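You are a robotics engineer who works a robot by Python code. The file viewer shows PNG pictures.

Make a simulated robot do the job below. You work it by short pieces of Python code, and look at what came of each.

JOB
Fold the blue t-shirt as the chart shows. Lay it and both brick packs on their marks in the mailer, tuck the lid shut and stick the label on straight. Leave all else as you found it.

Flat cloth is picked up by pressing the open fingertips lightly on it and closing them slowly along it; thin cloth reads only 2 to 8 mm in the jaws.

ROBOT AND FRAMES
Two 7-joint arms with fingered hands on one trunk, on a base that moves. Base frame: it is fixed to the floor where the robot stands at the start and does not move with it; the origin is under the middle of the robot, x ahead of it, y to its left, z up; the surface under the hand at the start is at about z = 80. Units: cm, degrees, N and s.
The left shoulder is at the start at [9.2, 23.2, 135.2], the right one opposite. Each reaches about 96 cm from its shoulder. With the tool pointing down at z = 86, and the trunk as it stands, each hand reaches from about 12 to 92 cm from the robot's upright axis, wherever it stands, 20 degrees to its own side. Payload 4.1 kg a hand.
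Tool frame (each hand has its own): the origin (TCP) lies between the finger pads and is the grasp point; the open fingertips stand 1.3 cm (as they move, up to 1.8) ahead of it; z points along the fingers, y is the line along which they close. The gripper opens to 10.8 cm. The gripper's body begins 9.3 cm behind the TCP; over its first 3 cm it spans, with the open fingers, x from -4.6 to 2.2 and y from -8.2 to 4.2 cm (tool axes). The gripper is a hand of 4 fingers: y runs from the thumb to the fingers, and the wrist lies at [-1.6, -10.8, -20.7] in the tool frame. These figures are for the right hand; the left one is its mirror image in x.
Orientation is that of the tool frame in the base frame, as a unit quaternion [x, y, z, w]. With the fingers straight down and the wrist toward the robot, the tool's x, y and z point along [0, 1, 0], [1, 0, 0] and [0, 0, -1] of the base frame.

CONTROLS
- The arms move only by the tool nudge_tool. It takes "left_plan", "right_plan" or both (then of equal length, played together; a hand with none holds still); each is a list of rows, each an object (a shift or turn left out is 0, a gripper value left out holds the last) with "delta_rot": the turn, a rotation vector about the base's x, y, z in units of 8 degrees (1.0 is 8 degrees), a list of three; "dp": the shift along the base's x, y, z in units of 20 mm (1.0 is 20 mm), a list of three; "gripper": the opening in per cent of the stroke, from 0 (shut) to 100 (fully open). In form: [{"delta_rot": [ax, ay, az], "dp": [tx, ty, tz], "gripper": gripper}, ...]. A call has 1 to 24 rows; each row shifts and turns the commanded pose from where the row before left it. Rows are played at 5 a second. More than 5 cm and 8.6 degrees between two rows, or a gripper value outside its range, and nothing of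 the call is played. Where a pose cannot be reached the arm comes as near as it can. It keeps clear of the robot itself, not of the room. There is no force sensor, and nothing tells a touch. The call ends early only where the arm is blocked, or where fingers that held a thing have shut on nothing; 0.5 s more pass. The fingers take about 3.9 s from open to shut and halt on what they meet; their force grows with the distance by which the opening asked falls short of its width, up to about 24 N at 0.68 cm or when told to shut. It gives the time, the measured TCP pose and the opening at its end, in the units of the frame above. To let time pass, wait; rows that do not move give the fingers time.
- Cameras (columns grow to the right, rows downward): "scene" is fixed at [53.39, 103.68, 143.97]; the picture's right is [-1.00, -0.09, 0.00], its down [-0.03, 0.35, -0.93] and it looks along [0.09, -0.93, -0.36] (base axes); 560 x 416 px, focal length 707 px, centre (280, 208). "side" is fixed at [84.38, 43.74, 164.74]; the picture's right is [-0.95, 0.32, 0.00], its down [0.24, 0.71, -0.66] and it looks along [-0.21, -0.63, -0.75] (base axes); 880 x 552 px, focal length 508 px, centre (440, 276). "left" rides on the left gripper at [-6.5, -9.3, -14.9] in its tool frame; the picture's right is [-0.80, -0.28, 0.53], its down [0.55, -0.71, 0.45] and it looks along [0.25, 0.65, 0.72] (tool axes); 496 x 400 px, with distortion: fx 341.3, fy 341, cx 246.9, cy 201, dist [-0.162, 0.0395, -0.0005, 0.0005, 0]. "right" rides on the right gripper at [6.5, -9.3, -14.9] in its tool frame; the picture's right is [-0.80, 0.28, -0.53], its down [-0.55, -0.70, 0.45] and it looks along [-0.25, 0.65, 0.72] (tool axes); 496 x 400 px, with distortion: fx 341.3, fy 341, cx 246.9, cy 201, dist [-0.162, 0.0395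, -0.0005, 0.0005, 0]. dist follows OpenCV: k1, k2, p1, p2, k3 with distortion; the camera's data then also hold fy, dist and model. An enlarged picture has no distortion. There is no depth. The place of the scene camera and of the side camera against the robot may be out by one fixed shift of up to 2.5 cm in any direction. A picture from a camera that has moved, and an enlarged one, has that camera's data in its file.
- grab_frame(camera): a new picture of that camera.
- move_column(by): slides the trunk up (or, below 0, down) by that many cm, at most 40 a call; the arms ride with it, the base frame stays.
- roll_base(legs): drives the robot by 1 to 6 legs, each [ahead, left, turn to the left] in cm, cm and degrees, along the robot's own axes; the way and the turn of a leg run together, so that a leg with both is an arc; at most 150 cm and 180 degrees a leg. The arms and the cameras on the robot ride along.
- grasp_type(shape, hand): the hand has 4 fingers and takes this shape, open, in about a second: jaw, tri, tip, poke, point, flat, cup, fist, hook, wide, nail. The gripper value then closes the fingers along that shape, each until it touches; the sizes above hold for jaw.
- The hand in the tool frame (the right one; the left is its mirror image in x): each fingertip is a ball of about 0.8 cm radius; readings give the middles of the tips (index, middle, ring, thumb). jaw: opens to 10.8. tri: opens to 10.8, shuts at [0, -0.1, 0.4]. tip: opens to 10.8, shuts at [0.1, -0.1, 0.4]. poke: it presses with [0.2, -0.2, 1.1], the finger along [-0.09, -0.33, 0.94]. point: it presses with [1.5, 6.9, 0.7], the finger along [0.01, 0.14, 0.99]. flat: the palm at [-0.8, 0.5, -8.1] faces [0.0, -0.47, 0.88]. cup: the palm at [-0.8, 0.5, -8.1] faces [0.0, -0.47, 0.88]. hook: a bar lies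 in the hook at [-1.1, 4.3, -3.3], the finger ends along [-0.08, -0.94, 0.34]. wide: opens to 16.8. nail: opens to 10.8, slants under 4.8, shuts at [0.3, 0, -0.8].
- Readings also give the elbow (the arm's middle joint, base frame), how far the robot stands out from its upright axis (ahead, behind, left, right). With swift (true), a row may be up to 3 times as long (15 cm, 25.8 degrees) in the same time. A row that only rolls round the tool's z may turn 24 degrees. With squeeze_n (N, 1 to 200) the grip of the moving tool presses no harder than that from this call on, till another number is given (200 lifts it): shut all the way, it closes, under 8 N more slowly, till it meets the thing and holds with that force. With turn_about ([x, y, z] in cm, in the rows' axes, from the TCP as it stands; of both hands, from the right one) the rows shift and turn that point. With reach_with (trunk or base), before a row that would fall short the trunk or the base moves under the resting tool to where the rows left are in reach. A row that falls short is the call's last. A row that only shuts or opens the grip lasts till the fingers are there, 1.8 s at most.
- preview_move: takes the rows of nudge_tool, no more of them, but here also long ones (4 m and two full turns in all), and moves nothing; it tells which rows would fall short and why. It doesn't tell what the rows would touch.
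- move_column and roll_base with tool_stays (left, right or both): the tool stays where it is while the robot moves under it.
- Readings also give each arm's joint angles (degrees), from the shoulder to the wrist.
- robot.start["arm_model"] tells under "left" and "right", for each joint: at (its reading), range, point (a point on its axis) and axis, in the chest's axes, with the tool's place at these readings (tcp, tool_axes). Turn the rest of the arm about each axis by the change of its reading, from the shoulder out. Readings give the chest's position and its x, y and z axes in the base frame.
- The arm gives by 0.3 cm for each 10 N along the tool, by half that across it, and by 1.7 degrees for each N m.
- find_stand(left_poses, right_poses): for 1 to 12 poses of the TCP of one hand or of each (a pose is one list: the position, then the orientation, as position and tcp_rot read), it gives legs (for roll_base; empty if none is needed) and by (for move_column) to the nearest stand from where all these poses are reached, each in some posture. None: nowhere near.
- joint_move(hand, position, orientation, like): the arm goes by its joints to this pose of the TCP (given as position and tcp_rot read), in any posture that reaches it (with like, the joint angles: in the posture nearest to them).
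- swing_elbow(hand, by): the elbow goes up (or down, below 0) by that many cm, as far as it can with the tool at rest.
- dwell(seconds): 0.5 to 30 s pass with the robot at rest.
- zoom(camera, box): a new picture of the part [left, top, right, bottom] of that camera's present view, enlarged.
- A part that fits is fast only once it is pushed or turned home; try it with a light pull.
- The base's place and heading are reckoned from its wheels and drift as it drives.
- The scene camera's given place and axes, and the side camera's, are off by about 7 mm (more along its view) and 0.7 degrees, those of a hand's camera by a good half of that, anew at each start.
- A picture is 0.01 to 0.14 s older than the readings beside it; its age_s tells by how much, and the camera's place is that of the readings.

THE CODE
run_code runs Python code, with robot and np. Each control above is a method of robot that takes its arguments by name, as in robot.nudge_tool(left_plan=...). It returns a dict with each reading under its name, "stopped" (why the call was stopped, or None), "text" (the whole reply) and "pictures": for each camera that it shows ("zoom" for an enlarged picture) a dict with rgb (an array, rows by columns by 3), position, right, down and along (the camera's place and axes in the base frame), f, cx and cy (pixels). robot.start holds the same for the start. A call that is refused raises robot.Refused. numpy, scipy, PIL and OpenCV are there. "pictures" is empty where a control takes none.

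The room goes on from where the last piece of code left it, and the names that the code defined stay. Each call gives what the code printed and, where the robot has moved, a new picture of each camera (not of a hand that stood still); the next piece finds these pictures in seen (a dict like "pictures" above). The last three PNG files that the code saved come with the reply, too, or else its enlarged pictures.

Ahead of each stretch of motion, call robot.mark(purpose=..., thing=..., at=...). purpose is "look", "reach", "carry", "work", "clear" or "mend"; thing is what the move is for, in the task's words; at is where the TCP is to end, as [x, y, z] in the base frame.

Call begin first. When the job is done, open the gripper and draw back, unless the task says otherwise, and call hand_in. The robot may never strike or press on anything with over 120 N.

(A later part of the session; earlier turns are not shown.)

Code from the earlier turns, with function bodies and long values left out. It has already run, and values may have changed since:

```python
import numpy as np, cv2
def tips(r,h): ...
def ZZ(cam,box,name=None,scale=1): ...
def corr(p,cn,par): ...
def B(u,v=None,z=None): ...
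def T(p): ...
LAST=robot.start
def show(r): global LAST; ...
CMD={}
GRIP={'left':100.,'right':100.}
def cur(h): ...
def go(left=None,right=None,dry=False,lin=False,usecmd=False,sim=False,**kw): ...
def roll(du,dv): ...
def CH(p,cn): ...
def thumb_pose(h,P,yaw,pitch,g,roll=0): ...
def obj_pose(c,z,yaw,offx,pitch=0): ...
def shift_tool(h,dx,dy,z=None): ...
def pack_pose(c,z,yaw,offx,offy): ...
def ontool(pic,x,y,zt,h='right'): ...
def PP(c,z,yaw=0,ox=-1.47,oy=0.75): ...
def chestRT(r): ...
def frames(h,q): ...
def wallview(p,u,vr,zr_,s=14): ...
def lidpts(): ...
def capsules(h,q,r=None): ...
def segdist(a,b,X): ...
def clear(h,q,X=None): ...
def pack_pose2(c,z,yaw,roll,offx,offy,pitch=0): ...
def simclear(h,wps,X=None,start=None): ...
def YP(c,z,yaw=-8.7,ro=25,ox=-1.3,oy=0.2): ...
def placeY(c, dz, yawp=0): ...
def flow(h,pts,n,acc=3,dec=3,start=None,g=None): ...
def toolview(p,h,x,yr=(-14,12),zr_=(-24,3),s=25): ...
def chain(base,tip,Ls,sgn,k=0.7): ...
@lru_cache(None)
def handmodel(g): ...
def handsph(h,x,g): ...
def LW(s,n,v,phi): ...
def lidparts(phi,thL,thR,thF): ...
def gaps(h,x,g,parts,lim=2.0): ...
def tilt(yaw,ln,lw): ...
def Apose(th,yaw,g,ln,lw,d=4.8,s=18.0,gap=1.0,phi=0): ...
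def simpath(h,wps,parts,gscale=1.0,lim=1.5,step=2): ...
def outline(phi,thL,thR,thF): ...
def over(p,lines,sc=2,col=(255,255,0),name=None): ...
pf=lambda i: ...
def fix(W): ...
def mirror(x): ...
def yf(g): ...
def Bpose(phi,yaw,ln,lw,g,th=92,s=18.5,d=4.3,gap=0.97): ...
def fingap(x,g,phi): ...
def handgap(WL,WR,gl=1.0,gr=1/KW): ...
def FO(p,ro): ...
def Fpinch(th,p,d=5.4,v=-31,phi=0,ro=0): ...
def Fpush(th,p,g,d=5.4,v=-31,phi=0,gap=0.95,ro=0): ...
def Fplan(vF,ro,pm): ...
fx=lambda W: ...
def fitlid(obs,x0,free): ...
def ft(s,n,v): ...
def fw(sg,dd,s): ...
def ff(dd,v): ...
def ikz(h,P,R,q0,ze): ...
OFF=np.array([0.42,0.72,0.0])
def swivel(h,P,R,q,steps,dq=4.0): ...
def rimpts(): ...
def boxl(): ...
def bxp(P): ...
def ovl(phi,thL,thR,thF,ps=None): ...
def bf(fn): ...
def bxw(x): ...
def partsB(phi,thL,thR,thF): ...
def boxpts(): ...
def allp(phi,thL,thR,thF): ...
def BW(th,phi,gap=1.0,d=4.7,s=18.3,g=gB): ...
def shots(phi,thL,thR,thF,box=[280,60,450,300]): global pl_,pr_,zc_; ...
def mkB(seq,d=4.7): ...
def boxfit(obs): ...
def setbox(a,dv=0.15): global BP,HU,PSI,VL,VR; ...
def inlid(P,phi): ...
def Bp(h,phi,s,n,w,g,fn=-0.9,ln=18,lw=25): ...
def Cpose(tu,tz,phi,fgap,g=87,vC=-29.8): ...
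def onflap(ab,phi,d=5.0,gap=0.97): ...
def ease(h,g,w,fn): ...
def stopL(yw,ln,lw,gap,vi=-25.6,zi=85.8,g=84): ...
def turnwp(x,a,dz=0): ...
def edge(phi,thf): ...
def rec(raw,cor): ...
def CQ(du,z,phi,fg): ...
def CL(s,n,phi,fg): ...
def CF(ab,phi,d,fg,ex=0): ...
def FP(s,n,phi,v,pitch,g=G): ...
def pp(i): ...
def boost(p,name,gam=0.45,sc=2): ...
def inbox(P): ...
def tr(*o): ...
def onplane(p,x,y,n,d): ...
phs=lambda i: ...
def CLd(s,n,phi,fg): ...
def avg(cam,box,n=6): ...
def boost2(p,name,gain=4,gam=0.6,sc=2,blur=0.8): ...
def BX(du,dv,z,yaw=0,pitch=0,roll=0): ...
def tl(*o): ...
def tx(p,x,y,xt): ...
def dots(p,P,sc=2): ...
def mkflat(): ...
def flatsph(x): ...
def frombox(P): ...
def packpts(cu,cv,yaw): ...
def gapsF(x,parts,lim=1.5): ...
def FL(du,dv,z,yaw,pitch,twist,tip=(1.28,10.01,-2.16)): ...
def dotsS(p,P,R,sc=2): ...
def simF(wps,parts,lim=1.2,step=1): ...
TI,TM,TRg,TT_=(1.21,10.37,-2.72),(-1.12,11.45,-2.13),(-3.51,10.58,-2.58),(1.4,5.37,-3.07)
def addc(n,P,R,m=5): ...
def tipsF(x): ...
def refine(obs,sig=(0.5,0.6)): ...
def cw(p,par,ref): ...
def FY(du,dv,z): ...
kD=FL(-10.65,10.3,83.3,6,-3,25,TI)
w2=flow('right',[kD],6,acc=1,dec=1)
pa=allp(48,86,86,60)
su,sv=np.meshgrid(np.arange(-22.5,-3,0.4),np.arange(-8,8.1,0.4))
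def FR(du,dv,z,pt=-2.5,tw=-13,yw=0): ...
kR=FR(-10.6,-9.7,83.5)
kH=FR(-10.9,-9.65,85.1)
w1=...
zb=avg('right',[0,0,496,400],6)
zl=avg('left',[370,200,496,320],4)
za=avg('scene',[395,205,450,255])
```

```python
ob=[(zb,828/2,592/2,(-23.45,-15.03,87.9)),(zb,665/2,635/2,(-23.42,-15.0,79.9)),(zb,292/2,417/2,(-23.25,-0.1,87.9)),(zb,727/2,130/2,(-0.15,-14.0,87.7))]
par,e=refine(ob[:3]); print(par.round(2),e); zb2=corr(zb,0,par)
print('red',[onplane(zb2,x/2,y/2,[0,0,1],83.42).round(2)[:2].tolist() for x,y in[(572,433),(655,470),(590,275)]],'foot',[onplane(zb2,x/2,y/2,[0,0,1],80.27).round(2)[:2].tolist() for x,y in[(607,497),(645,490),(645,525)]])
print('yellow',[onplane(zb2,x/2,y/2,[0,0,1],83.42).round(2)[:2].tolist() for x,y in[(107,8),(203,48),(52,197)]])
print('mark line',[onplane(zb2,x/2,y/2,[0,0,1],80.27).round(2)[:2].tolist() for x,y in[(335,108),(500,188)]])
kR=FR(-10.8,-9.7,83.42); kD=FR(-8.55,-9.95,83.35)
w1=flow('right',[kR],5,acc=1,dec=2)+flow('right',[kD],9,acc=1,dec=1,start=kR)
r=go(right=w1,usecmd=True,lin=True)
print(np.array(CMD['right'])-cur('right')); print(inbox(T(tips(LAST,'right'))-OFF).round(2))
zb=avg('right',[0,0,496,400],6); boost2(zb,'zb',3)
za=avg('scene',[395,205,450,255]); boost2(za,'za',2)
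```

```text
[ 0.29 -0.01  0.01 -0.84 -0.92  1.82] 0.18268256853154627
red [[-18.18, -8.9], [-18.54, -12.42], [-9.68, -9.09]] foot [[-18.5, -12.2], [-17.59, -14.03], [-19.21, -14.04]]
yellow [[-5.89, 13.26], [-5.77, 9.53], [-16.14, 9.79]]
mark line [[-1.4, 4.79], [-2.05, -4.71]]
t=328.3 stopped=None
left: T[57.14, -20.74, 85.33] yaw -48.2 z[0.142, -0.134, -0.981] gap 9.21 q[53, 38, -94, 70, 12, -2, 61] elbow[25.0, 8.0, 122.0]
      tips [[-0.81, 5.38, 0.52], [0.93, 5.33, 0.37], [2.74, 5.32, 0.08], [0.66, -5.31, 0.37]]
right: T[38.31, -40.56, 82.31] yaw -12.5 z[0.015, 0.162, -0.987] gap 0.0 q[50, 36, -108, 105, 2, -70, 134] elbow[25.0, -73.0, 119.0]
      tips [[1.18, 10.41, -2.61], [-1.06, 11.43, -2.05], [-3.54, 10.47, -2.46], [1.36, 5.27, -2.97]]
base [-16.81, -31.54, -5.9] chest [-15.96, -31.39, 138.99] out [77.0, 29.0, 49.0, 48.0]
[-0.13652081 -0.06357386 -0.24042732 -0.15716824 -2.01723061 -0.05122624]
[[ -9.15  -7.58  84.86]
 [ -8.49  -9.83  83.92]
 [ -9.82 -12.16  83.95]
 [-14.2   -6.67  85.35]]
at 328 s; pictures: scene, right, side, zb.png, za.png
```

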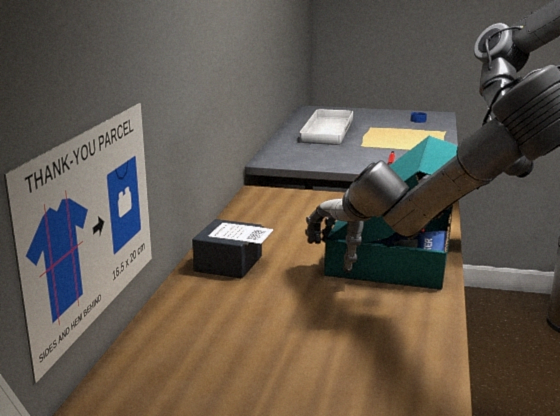

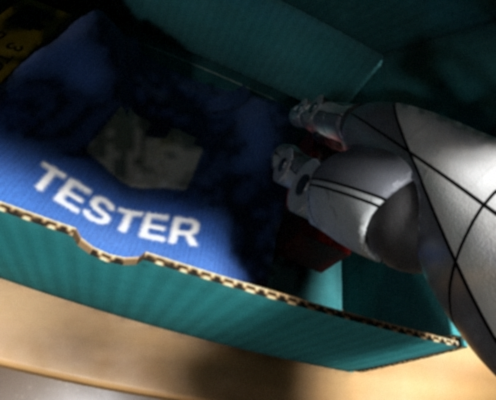

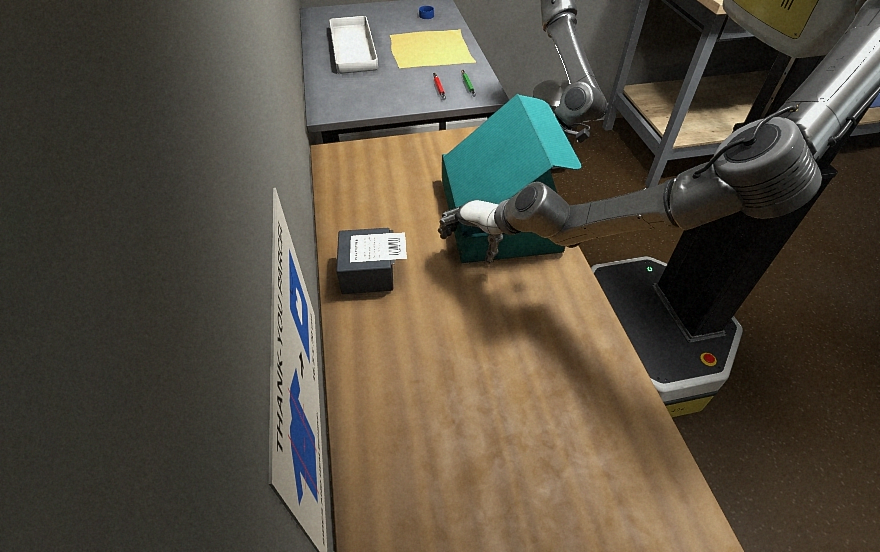

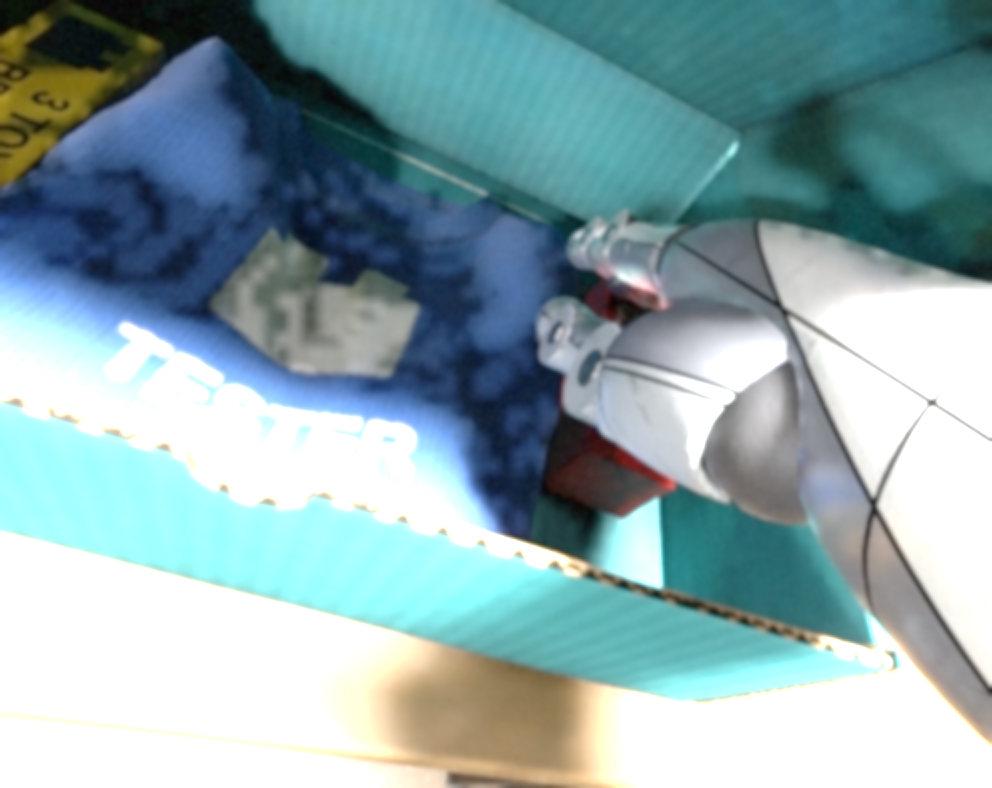

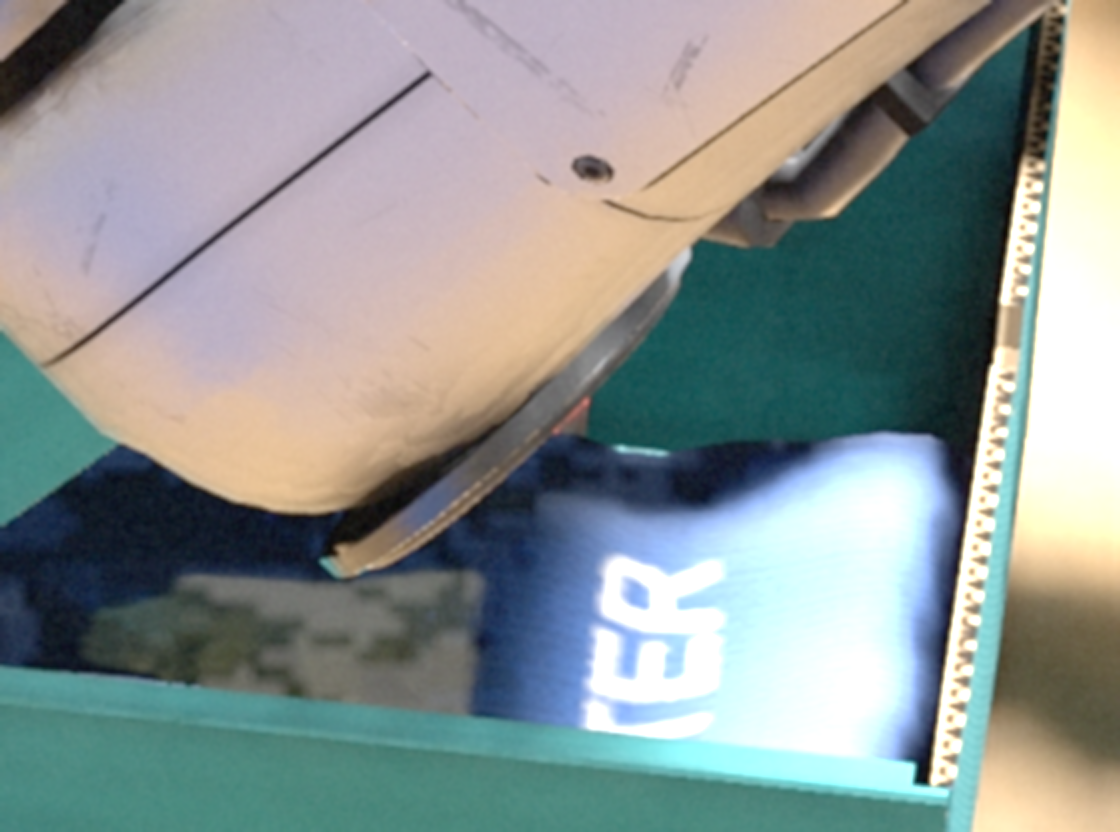

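```python
ob=[(zb,897/2,662/2,(-23.45,-15.03,87.9)),(zb,690/2,701/2,(-23.42,-15.0,79.9)),(zb,243/2,470/2,(-23.25,-0.1,87.9))]
par,e=refine(ob); print(par.round(2),e); zb2=corr(zb,0,par)
print('red',[onplane(zb2,x/2,y/2,[0,0,1],83.42).round(2)[:2].tolist() for x,y in[(585,447),(678,487),(597,284)]],'foot',[onplane(zb2,x/2,y/2,[0,0,1],80.27).round(2)[:2].tolist() for x,y in[(622,517),(543,488),(661,505),(662,585)]])
print('scene red foot',onplane(za,585/2,432/2,[0,0,1],80.27).round(2))
print('nose',[onplane(za,x/2,y/2,[0,0,1],82.6).round(2) for x,y in[(965,460),(950,560),(935,680)]],'wall',[onplane(za,x/2,y/2,[0,0,1],87.9).round(2) for x,y in[(990,365),(930,785),(1035,20)]])
for nm,a,b in[('R top right',(417,424),(612,556)),('R foot',(412,483),(722,572)),('logo corner',(390,378),(483,574))]:
    print(nm,tr((zb2,a[0]/2,a[1]/2),(za,b[0]/2,b[1]/2)))
print('collar',[onplane(zb2,x/2,y/2,[0,0,1],81.5).round(1)[:2].tolist() for x,y in[(425,238),(370,175),(272,100),(495,205)]])
```

```text
[ 0.22  0.13  0.08 -0.46 -0.71  2.14] 0.17989206638957916
red [[-17.25, -9.01], [-17.6, -12.6], [-9.13, -9.22]] foot [[-17.55, -12.33], [-17.38, -8.96], [-16.5, -14.11], [-19.78, -14.0]]
scene red foot [-17.28 -14.12  80.27]
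nose [array([-22.67,  -8.74,  82.6 ]), array([-22.69,  -5.16,  82.6 ]), array([-22.75,  -1.07,  82.6 ])] wall [array([-23.15,   1.13,  87.9 ]), array([-23.26,  14.51,  87.9 ]), array([-22.99, -11.76,  87.9 ])]
R top right (array([-18.3 ,  -3.43,  82.96]), array([0.14, 0.14]))
R foot (array([-19.87,  -3.82,  82.62]), array([0.05, 0.05]))
logo corner (array([-16.81,  -2.27,  82.93]), array([0.03, 0.03]))
collar [[-8.2, -2.0], [-5.6, 1.1], [-3.3, 6.2], [-4.1, -4.7]]
at 328 s; pictures: none, as the robot has not moved
```

```python
pa['red']=packpts(-12,-10.9,-2)
kD=FR(-7.1,-10.0,83.3,pt=0.0); print(tipsF(kD),gapsF(kD,pa))
def FSh(du,z,pt=-5): return FL(du,-0.3,z,1,pt,0,TM)
for a in[(-10.3,83.2),(-10.3,82.2),(-8.6,82.2)]:
    x=FSh(*a); print(tipsF(x),gapsF(x,{k:v for k,v in pa.items() if k!='shirt'}))
w1=flow('right',[kD],6,acc=1,dec=1)
w2=flow('right',[FR(-7.2,-9.95,84.5,pt=0.0),FR(-9.0,-7.5,85.6,pt=-1,tw=-9),FL(-10.3,-2.0,85.2,1,-4,-2,TM),FSh(-10.3,83.6),FSh(-10.3,82.6)],15,acc=2,dec=3,start=kD)
simF(w1+w2,{k:v for k,v in pa.items() if k!='shirt'},step=2)
go(right=w1+w2,usecmd=True,lin=True,dry=True)
```

```text
[[-7.82, -7.67, 84.28], [-7.1, -10.0, 83.3], [-8.33, -12.27, 83.36], [-12.74, -6.78, 84.72]] {'middle-red': -0.8, 'ring-red': -0.8, 'index-shirt': -0.3, 'drum-flap': -0.1, 'thumb-shirt': -0.1, 'flange-flap': 0.6, 'index-red': 0.9, 'ring-box': 1.1, 'middle-shirt': 1.1}
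[[-11.36, 2.01, 83.88], [-10.3, -0.3, 83.2], [-11.09, -2.7, 83.72], [-16.32, 2.12, 84.67]] {'flange-flap': 1.0, 'thumb-box': 1.0, 'drum-flap': 1.3}
[[-11.36, 2.01, 82.88], [-10.3, -0.3, 82.2], [-11.09, -2.7, 82.72], [-16.32, 2.12, 83.67]] {'thumb-box': 0.3, 'drum-flap': 1.3}
[[-9.66, 2.01, 82.88], [-8.6, -0.3, 82.2], [-9.39, -2.7, 82.72], [-14.62, 2.12, 83.67]] {'drum-flap': -0.3, 'flange-flap': 0.3, 'thumb-box': 1.4}
   1 [-8.81, -7.63, 84.34] [50, 37, -108, 103, 3, -68, 134] fore 6.4 {'middle-red': -0.8, 'ring-red': -0.8, 'drum-flap': 0.2, 'flange-flap': 0.5, 'index-red': 1.0, 'ring-box': 1.1}
   3 [-8.24, -7.65, 84.31] [50, 36, -108, 102, 2, -67, 134] fore 6.2 {'middle-red': -0.9, 'ring-red': -0.8, 'drum-flap': 0.0, 'flange-flap': 0.6, 'index-red': 0.9, 'ring-box': 1.1}
   5 [-7.82, -7.67, 84.28] [50, 36, -108, 101, 2, -67, 134] fore 6.0 {'middle-red': -0.8, 'ring-red': -0.8, 'drum-flap': -0.1, 'flange-flap': 0.6, 'index-red': 0.9, 'ring-box': 1.1}
   7 [-7.88, -7.64, 85.23] [50, 37, -107, 103, 2, -68, 134] fore 5.9 {'drum-flap': -0.3, 'flange-flap': -0.1, 'middle-red': 0.0, 'ring-red': 0.1, 'ring-box': 1.1}
   9 [-8.94, -6.5, 86.3] [52, 36, -108, 106, 4, -71, 132] fore 6.6 {'flange-flap': -0.1, 'drum-flap': 0.7, 'middle-red': 1.2}
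   11 [-10.06, -4.57, 86.44] [53, 34, -109, 107, 6, -74, 130] fore 7.1 {'flange-flap': 0.2}
   13 [-10.81, -2.3, 86.22] [54, 31, -109, 106, 9, -75, 128] fore 7.2 {'flange-flap': 0.4}
   15 [-11.3, 0.05, 85.95] [56, 29, -109, 105, 13, -76, 125] fore 7.2 {'flange-flap': 0.4}
   17 [-11.36, 1.87, 84.71] [56, 26, -109, 102, 15, -75, 123] fore 6.7 {'flange-flap': 0.6}
   19 [-11.36, 2.01, 83.52] [56, 25, -110, 100, 15, -73, 123] fore 6.4 {'thumb-box': 0.7, 'flange-flap': 1.2}
   20 [-11.36, 2.01, 83.28] [55, 25, -110, 100, 15, -73, 123] fore 6.3 {'thumb-box': 0.6}
right 21 rows, max step 0.95 cm 1.8 deg
PREVIEW: every row is in reach
right fingertips at the last pose, as now bent (base frame): [[42.8, -38.1, 83.2], [43.4, -40.6, 82.6], [42.0, -42.8, 83.0], [37.8, -37.1, 84.0]]
at 328 s; pictures: scene, side
```

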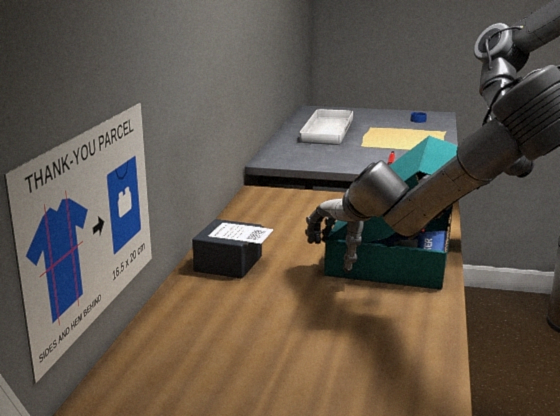

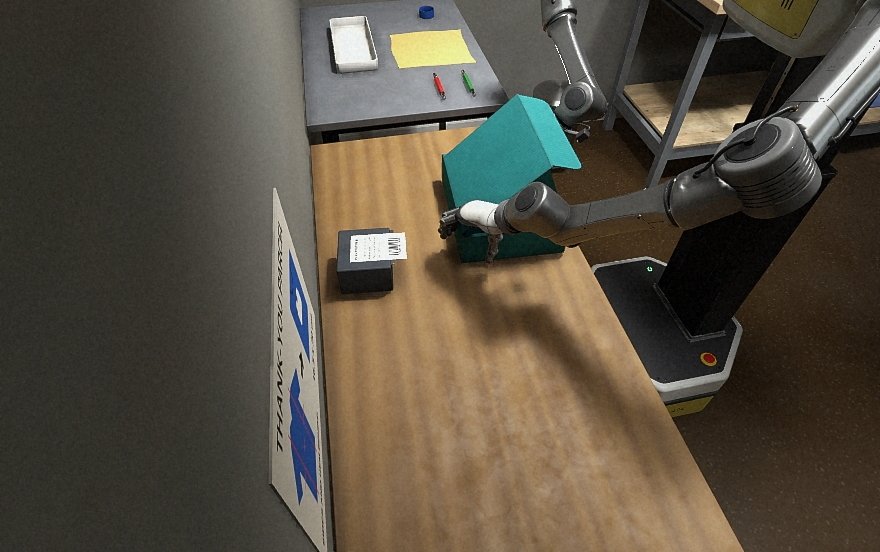

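```python
w2=flow('right',[FR(-7.35,-9.95,84.4,pt=0.3),FR(-9.5,-7.5,85.5,pt=-1,tw=-9),FL(-10.5,-2.0,85.1,1,-4,-2,TM),FSh(-10.3,83.6),FSh(-10.3,82.4)],15,acc=2,dec=3,start=kD)
robot.mark(purpose='mend',thing='red brick pack, then the shirt, back onto their marks',at=B(w2[-1][1][:3]).round(1).tolist())
r=go(right=w1+w2,usecmd=True,lin=True)
print(np.array(CMD['right'])-cur('right')); print(inbox(T(tips(LAST,'right'))-OFF).round(2))
zb=avg('right',[0,0,496,400],6); boost2(zb,'zb',3)
za=avg('scene',[395,205,450,255]); boost2(za,'za',2)
```

```text
t=333.0 stopped=None
left: T[57.17, -20.69, 85.29] yaw -48.2 z[0.142, -0.132, -0.981] gap 9.13 q[53, 38, -94, 70, 12, -2, 61] elbow[25.0, 8.0, 122.0]
      tips [[-0.96, 5.27, 0.47], [0.93, 5.33, 0.37], [2.74, 5.32, 0.08], [0.66, -5.31, 0.37]]
right: T[36.68, -33.03, 81.24] yaw -2.9 z[-0.077, 0.008, -0.997] gap 0.0 q[55, 24, -110, 100, 14, -74, 123] elbow[28.0, -64.0, 119.0]
      tips [[1.18, 10.41, -2.61], [-1.21, 11.43, -2.06], [-3.52, 10.54, -2.59], [1.36, 5.27, -2.97]]
base [-16.81, -31.54, -5.9] chest [-15.8, -31.36, 139.11] out [77.0, 29.0, 49.0, 39.0]
[-0.19888079 -0.08101189  0.03603855  0.25724449 -0.58443117 -0.25537148]
[[-11.15   2.02  83.05]
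 [-10.15  -0.35  82.41]
 [-10.96  -2.68  83.  ]
 [-16.25   2.13  83.8 ]]
at 333 s; pictures: scene, right, side, zb.png, za.png
```

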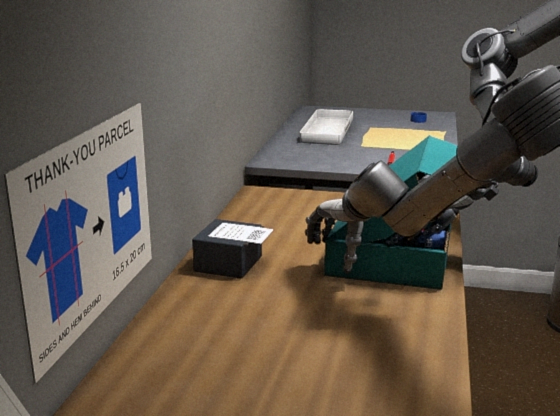

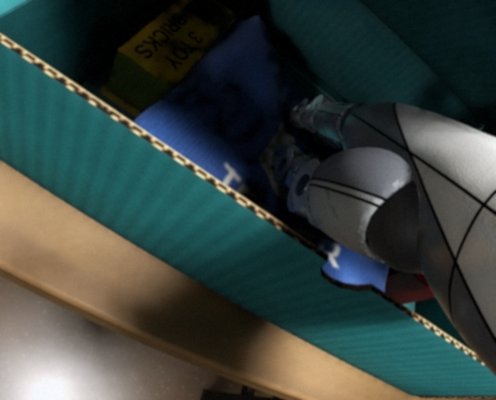

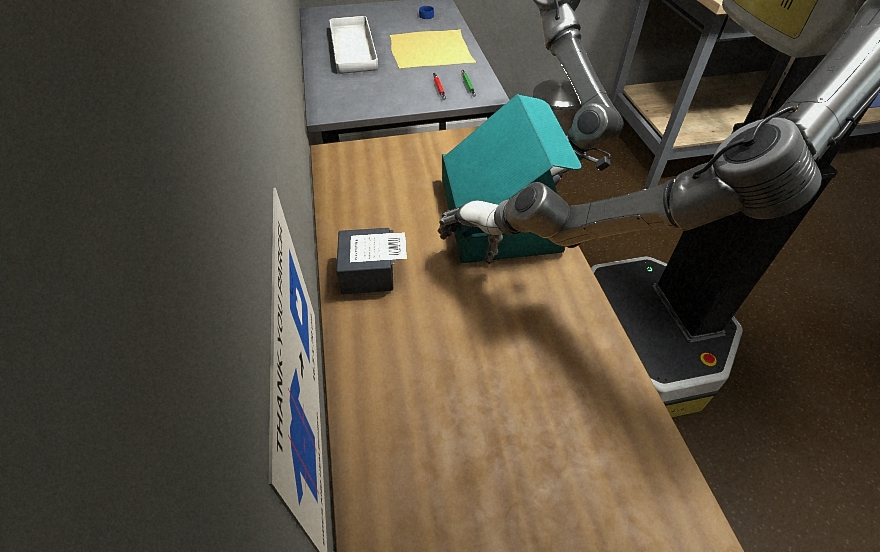

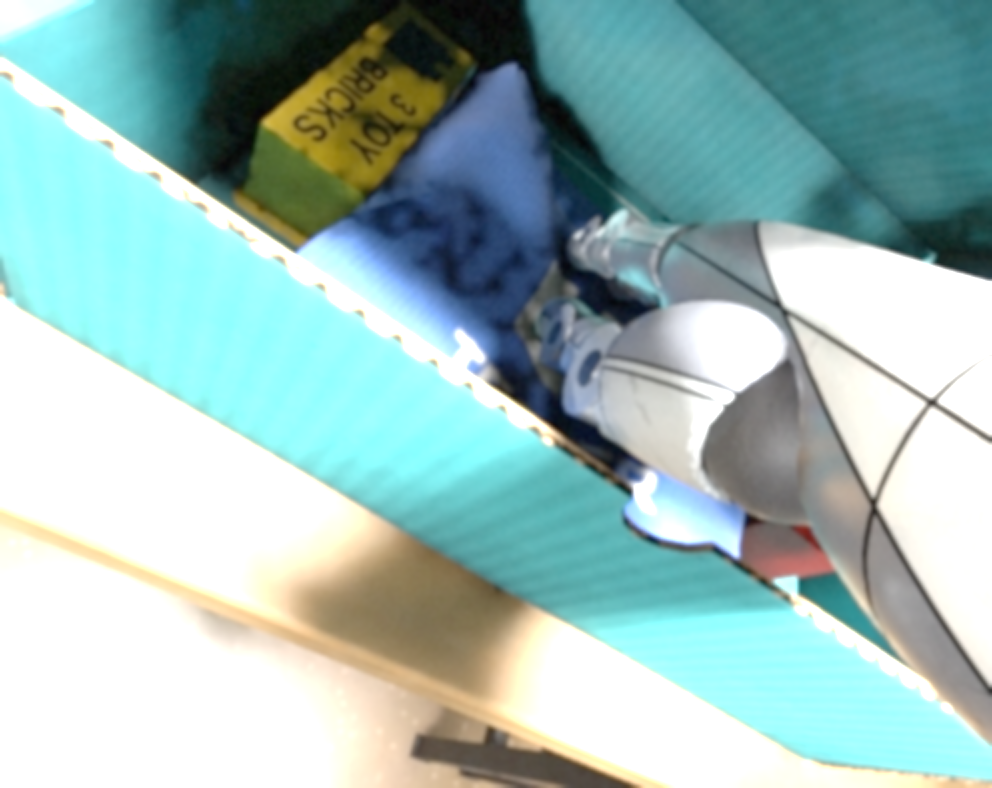

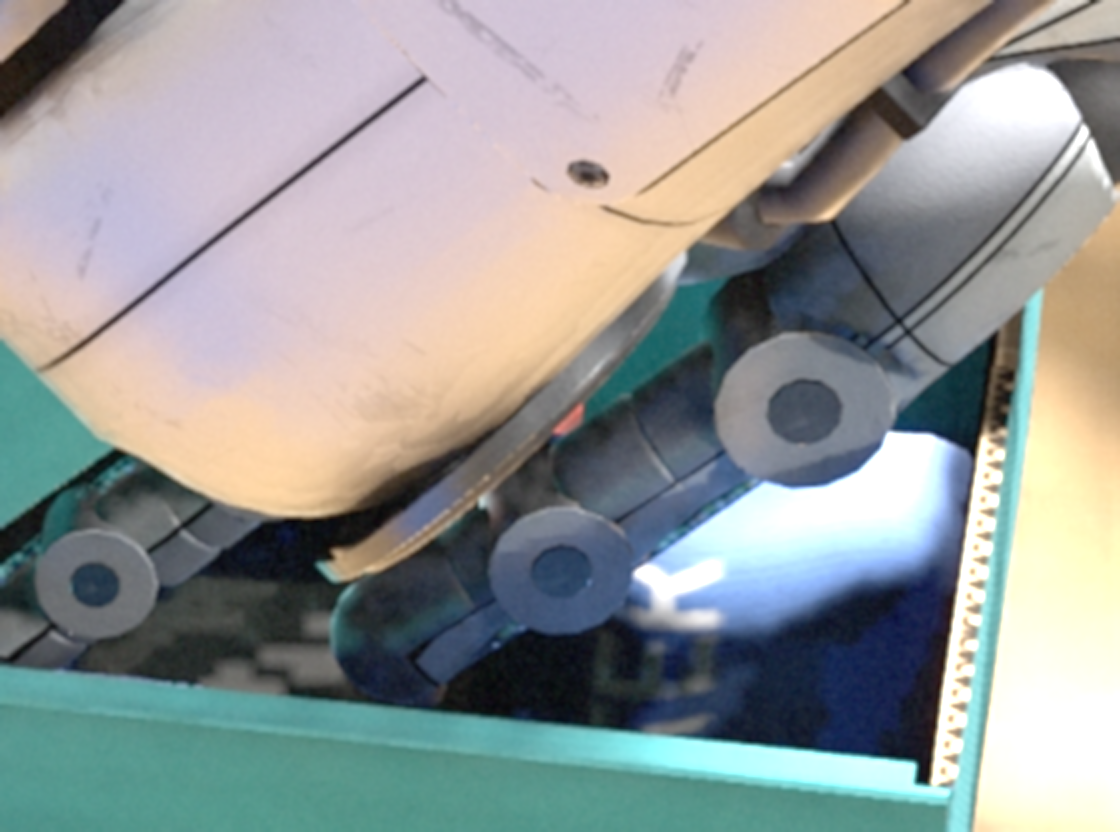

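```python
k1=FSh(-10.05,81.45,pt=-6); k2=FSh(-8.5,81.35,pt=-4)
pb={k:v for k,v in pa.items() if k!='shirt'}
print(tipsF(k1),gapsF(k1,pb),gapsF(k2,pb))
w1=flow('right',[k1],4,acc=1,dec=1)+flow('right',[k2],8,acc=1,dec=1,start=k1)
robot.mark(purpose='mend',thing='shirt, back from the front wall onto the middle of its mark',at=B(k2[:3]).round(1).tolist())
r=go(right=w1,usecmd=True,lin=True)
print(np.array(CMD['right'])-cur('right')); print(inbox(T(tips(LAST,'right'))-OFF).round(2))
zb=avg('right',[0,0,496,400],6); boost2(zb,'zb',3)
za=avg('scene',[395,205,450,255]); boost2(za,'za',3)
```

```text
[[-11.1, 2.01, 82.15], [-10.05, -0.3, 81.45], [-10.83, -2.7, 81.99], [-16.04, 2.12, 83.02]] {'thumb-box': 0.1, 'drum-flap': 0.9, 'flange-flap': 1.4} {'drum-flap': 0.2, 'thumb-box': 0.6, 'flange-flap': 1.3}
t=336.5 stopped=None
left: T[57.15, -20.68, 85.29] yaw -48.2 z[0.142, -0.132, -0.981] gap 9.07 q[53, 38, -94, 70, 12, -2, 61] elbow[25.0, 8.0, 122.0]
      tips [[-0.96, 5.27, 0.47], [0.93, 5.33, 0.37], [2.74, 5.32, 0.08], [0.66, -5.31, 0.37]]
right: T[38.49, -33.12, 80.07] yaw -2.9 z[-0.06, 0.006, -0.998] gap 0.0 q[56, 23, -111, 95, 13, -71, 123] elbow[28.0, -64.0, 119.0]
      tips [[1.18, 10.41, -2.61], [-1.14, 11.45, -2.0], [-3.52, 10.54, -2.59], [1.36, 5.27, -2.97]]
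base [-16.81, -31.54, -5.9] chest [-15.83, -31.35, 139.01] out [77.0, 29.0, 49.0, 39.0]
[-0.18746705 -0.10631156 -0.0460998   0.25281849 -0.56660983 -0.18081312]
[[ -9.38   2.05  82.06]
 [ -8.35  -0.26  81.38]
 [ -9.19  -2.65  82.01]
 [-14.49   2.16  82.72]]
at 336 s; pictures: scene, right, side, zb.png, za.png
```

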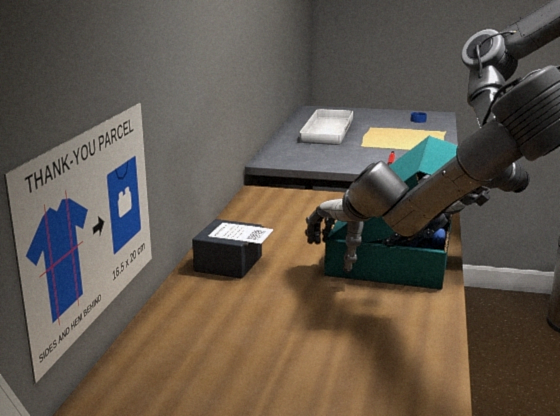

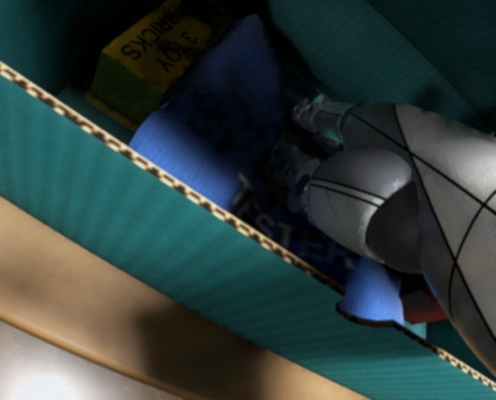

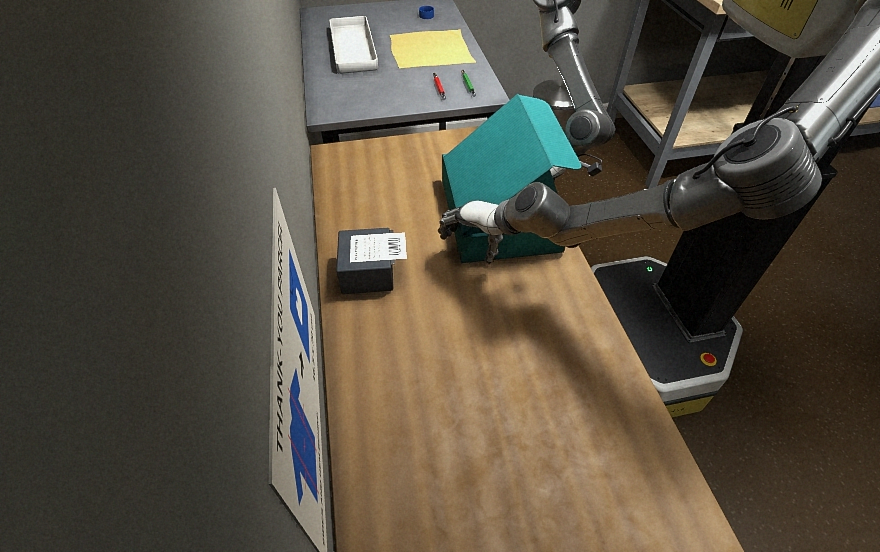

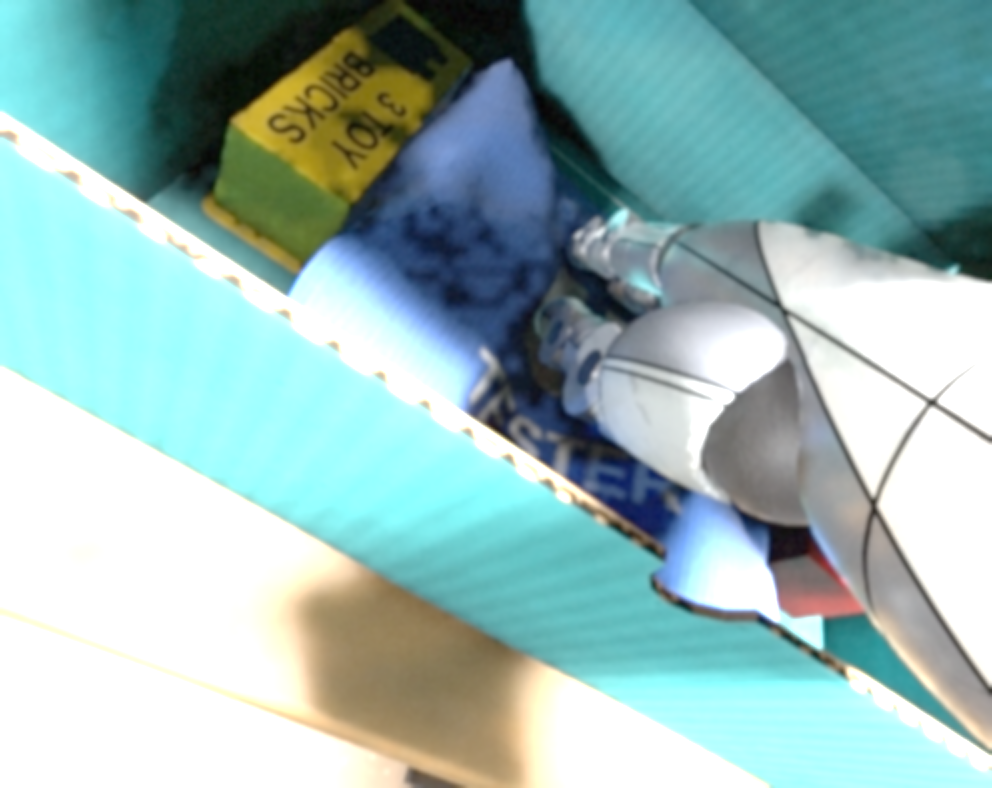

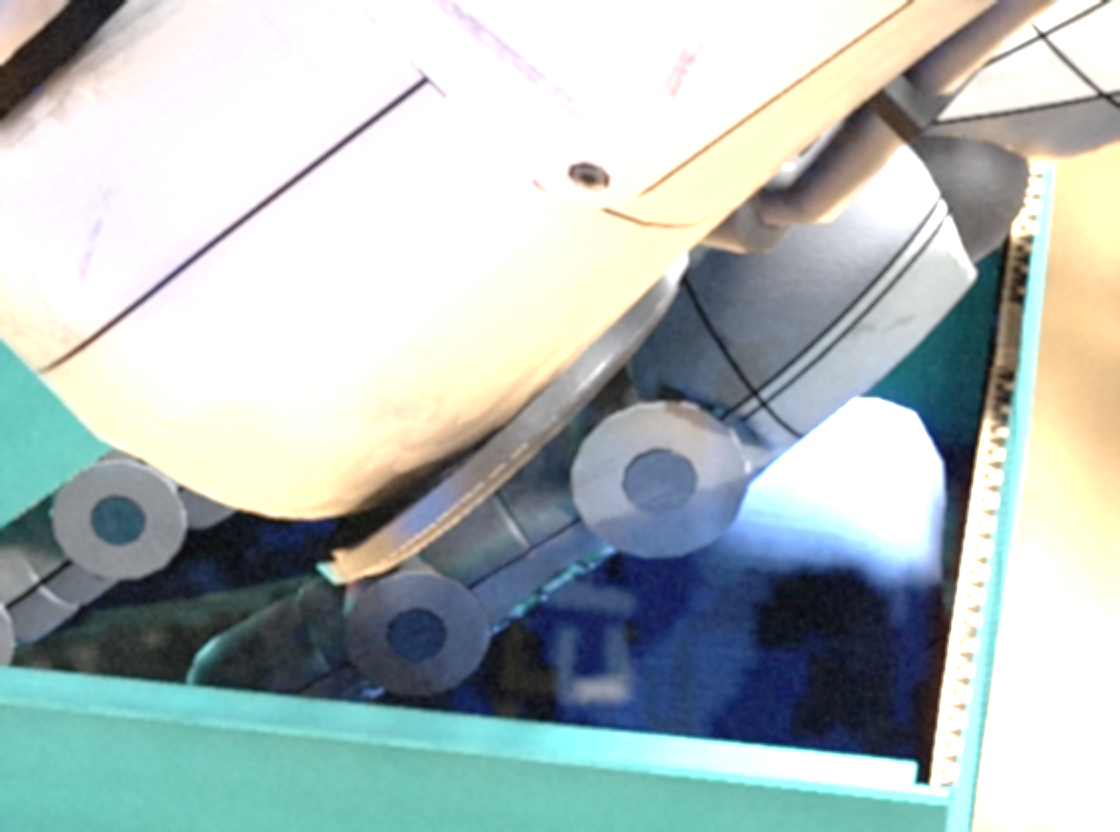

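```python
kO=FL(-27.0,4.0,97.5,2,0,0,TM)
w1=flow('right',[FSh(-8.7,82.8,pt=-3),FL(-12.5,0.3,86.3,1,-2,0,TM),FL(-19,2.0,91.3,1.5,-1,0,TM)],13,acc=2,dec=2)
simF(w1,pb,step=2)
robot.mark(purpose='clear',thing='shirt and brick packs',at=B(kO[:3]).round(1).tolist())
r=go(right=w1,usecmd=True,lin=True)
zb=avg('right',[0,0,496,400],6); boost2(zb,'zb',3)
za=avg('scene',[395,205,450,255]); boost2(za,'za',2)
```

```text
1 [-9.81, 2.01, 83.52] [56, 24, -111, 98, 13, -72, 123] fore 5.4 {'drum-flap': 0.4, 'flange-flap': 0.7}
   3 [-11.61, 2.26, 85.53] [56, 25, -110, 103, 13, -77, 125] fore 7.2 {}
   5 [-13.79, 2.65, 87.09] [56, 25, -111, 107, 12, -82, 126] fore 9.0 {}
   7 [-15.87, 3.1, 88.78] [56, 24, -111, 112, 12, -86, 127] fore 10.5 {}
   9 [-17.98, 3.66, 90.39] [56, 23, -111, 115, 12, -91, 128] fore 11.0 {}
   11 [-19.77, 4.19, 91.66] [56, 22, -111, 118, 12, -95, 128] fore 11.3 {}
   12 [-20.13, 4.3, 91.91] [56, 22, -111, 119, 12, -96, 129] fore 11.4 {}
t=339.4 stopped=None
left: T[57.16, -20.68, 85.3] yaw -48.2 z[0.142, -0.134, -0.981] gap 9.15 q[53, 38, -94, 70, 12, -2, 61] elbow[25.0, 8.0, 122.0]
      tips [[-0.96, 5.27, 0.47], [0.93, 5.33, 0.37], [2.74, 5.32, 0.08], [0.66, -5.31, 0.37]]
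right: T[28.24, -30.26, 89.38] yaw -2.4 z[-0.013, 0.009, -1.0] gap 0.0 q[56, 22, -110, 118, 11, -96, 128] elbow[28.0, -63.0, 118.0]
      tips [[1.18, 10.41, -2.61], [-1.22, 11.54, -2.1], [-3.52, 10.54, -2.59], [1.36, 5.27, -2.97]]
base [-16.81, -31.54, -5.9] chest [-15.83, -31.34, 139.06] out [77.0, 29.0, 49.0, 38.0]
at 339 s; pictures: scene, right, side, zb.png, za.png
```

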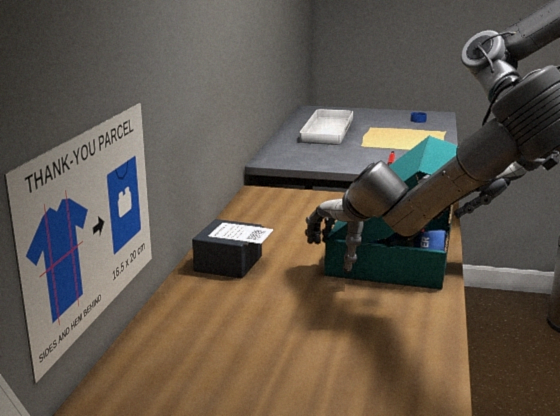

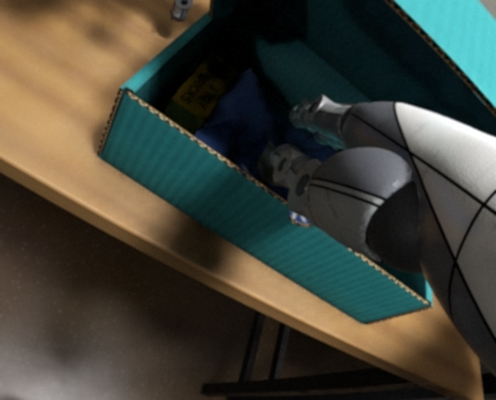

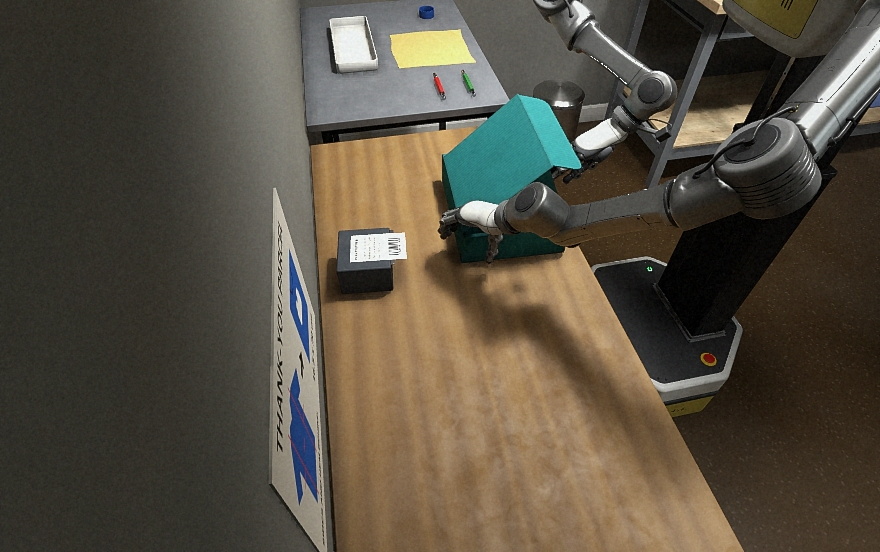

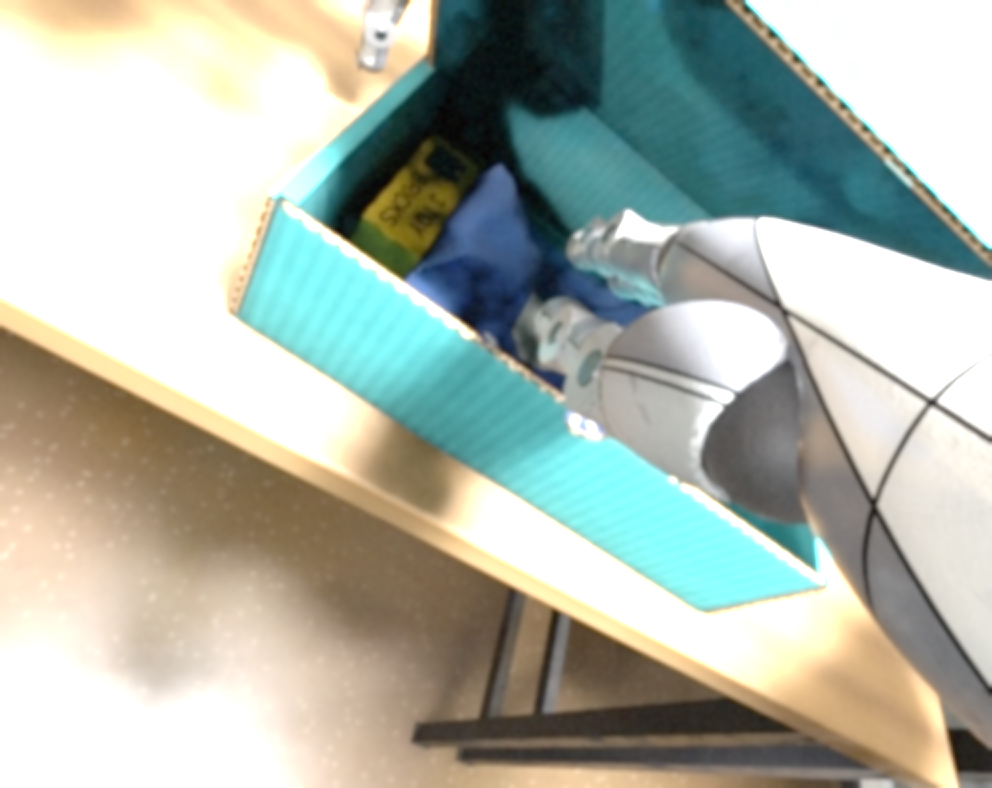

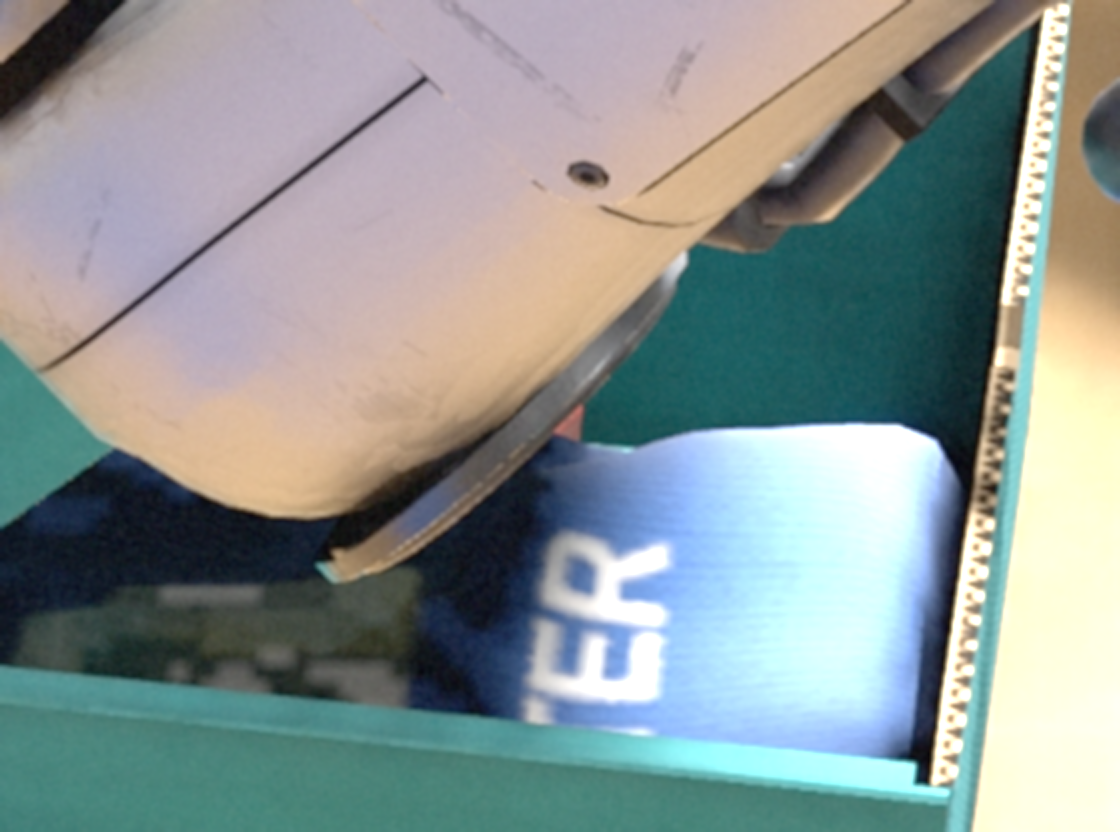

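```python
w1=flow('right',[FL(-25.0,4.0,95.0,1,0,0,TM),FL(-27.2,5.0,99.5,0,-1,0,TM),FL(-27.0,5.5,104.5,0,-3,0,TM)],10,acc=2,dec=2)
simF(w1,pb,step=1,lim=2)
robot.mark(purpose='reach',thing='lid of the mailer',at=B(CL(27,3.5,48,0)[:3]).round(1).tolist())
r=go(right=w1,usecmd=True,lin=True)
if r is not None and r['stopped'] is None:
    r=robot.grasp_type(shape='wide',hand='right'); show(r); GRIP['right']=100
zs_=CH(ZZ('side',[400,70,660,280],'zs',1.5),'side')
zc_=CH(ZZ('scene',[360,130,520,300],'zc',2),'scene')
```

```text
0 [-20.84, 4.52, 92.14] [55, 21, -110, 119, 11, -97, 128] fore 11.3 {}
   1 [-22.21, 4.94, 92.7] [55, 20, -111, 120, 11, -100, 129] fore 11.4 {}
   2 [-24.13, 5.57, 93.81] [54, 18, -111, 122, 11, -104, 130] fore 11.6 {}
   3 [-25.8, 6.17, 95.23] [54, 16, -110, 125, 12, -109, 131] fore 11.9 {}
   4 [-27.12, 6.71, 96.93] [53, 14, -109, 127, 13, -113, 131] fore 12.0 {}
   5 [-28.05, 7.12, 98.83] [63, 12, -112, 131, 23, -113, 142] fore 13.9 {}
   6 [-28.27, 7.45, 100.94] [68, 11, -111, 134, 29, -113, 147] fore 16.0 {}
   7 [-28.21, 7.71, 103.05] [71, 11, -109, 136, 34, -113, 148] fore 17.8 {}
   8 [-28.12, 7.81, 104.45] [73, 11, -107, 138, 37, -113, 149] fore 18.9 {}
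   9 [-28.05, 7.83, 105.15] [74, 11, -106, 139, 38, -113, 149] fore 19.5 {}
t=341.8 stopped=None
left: T[57.16, -20.67, 85.28] yaw -48.2 z[0.142, -0.134, -0.981] gap 9.18 q[53, 38, -94, 70, 12, -2, 61] elbow[25.0, 8.0, 122.0]
      tips [[-0.94, 5.46, 0.42], [0.93, 5.33, 0.37], [2.74, 5.32, 0.08], [0.66, -5.31, 0.37]]
right: T[20.52, -25.98, 102.98] yaw -3.9 z[-0.043, 0.004, -0.999] gap 0.0 q[72, 11, -104, 138, 37, -116, 147] elbow[33.0, -53.0, 126.0]
      tips [[1.18, 10.41, -2.61], [-1.22, 11.54, -2.1], [-3.52, 10.54, -2.59], [1.36, 5.27, -2.97]]
base [-16.81, -31.54, -5.9] chest [-15.82, -31.3, 138.93] out [77.0, 29.0, 49.0, 31.0]
t=342.7 stopped=None
left: T[57.16, -20.66, 85.28] yaw -48.2 z[0.142, -0.134, -0.981] gap 9.1 q[53, 38, -94, 70, 12, -2, 61] elbow[25.0, 8.0, 122.0]
      tips [[-0.78, 5.2, 0.37], [0.93, 5.33, 0.37], [2.74, 5.32, 0.08], [0.66, -5.31, 0.37]]
right: T[20.51, -25.96, 102.98] yaw -3.8 z[-0.043, 0.004, -0.999] gap 15.69 q[72, 11, -104, 138, 37, -116, 147] elbow[33.0, -52.0, 126.0]
      tips [[0.9, 9.25, -1.97], [-1.01, 9.58, -1.87], [-2.8, 9.24, -2.32], [-1.04, -8.63, -1.2]]
base [-16.81, -31.54, -5.9] chest [-15.83, -31.3, 138.94] out [77.0, 29.0, 49.0, 31.0]
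at 343 s; pictures: scene, right, side, zs.png, zc.png
```

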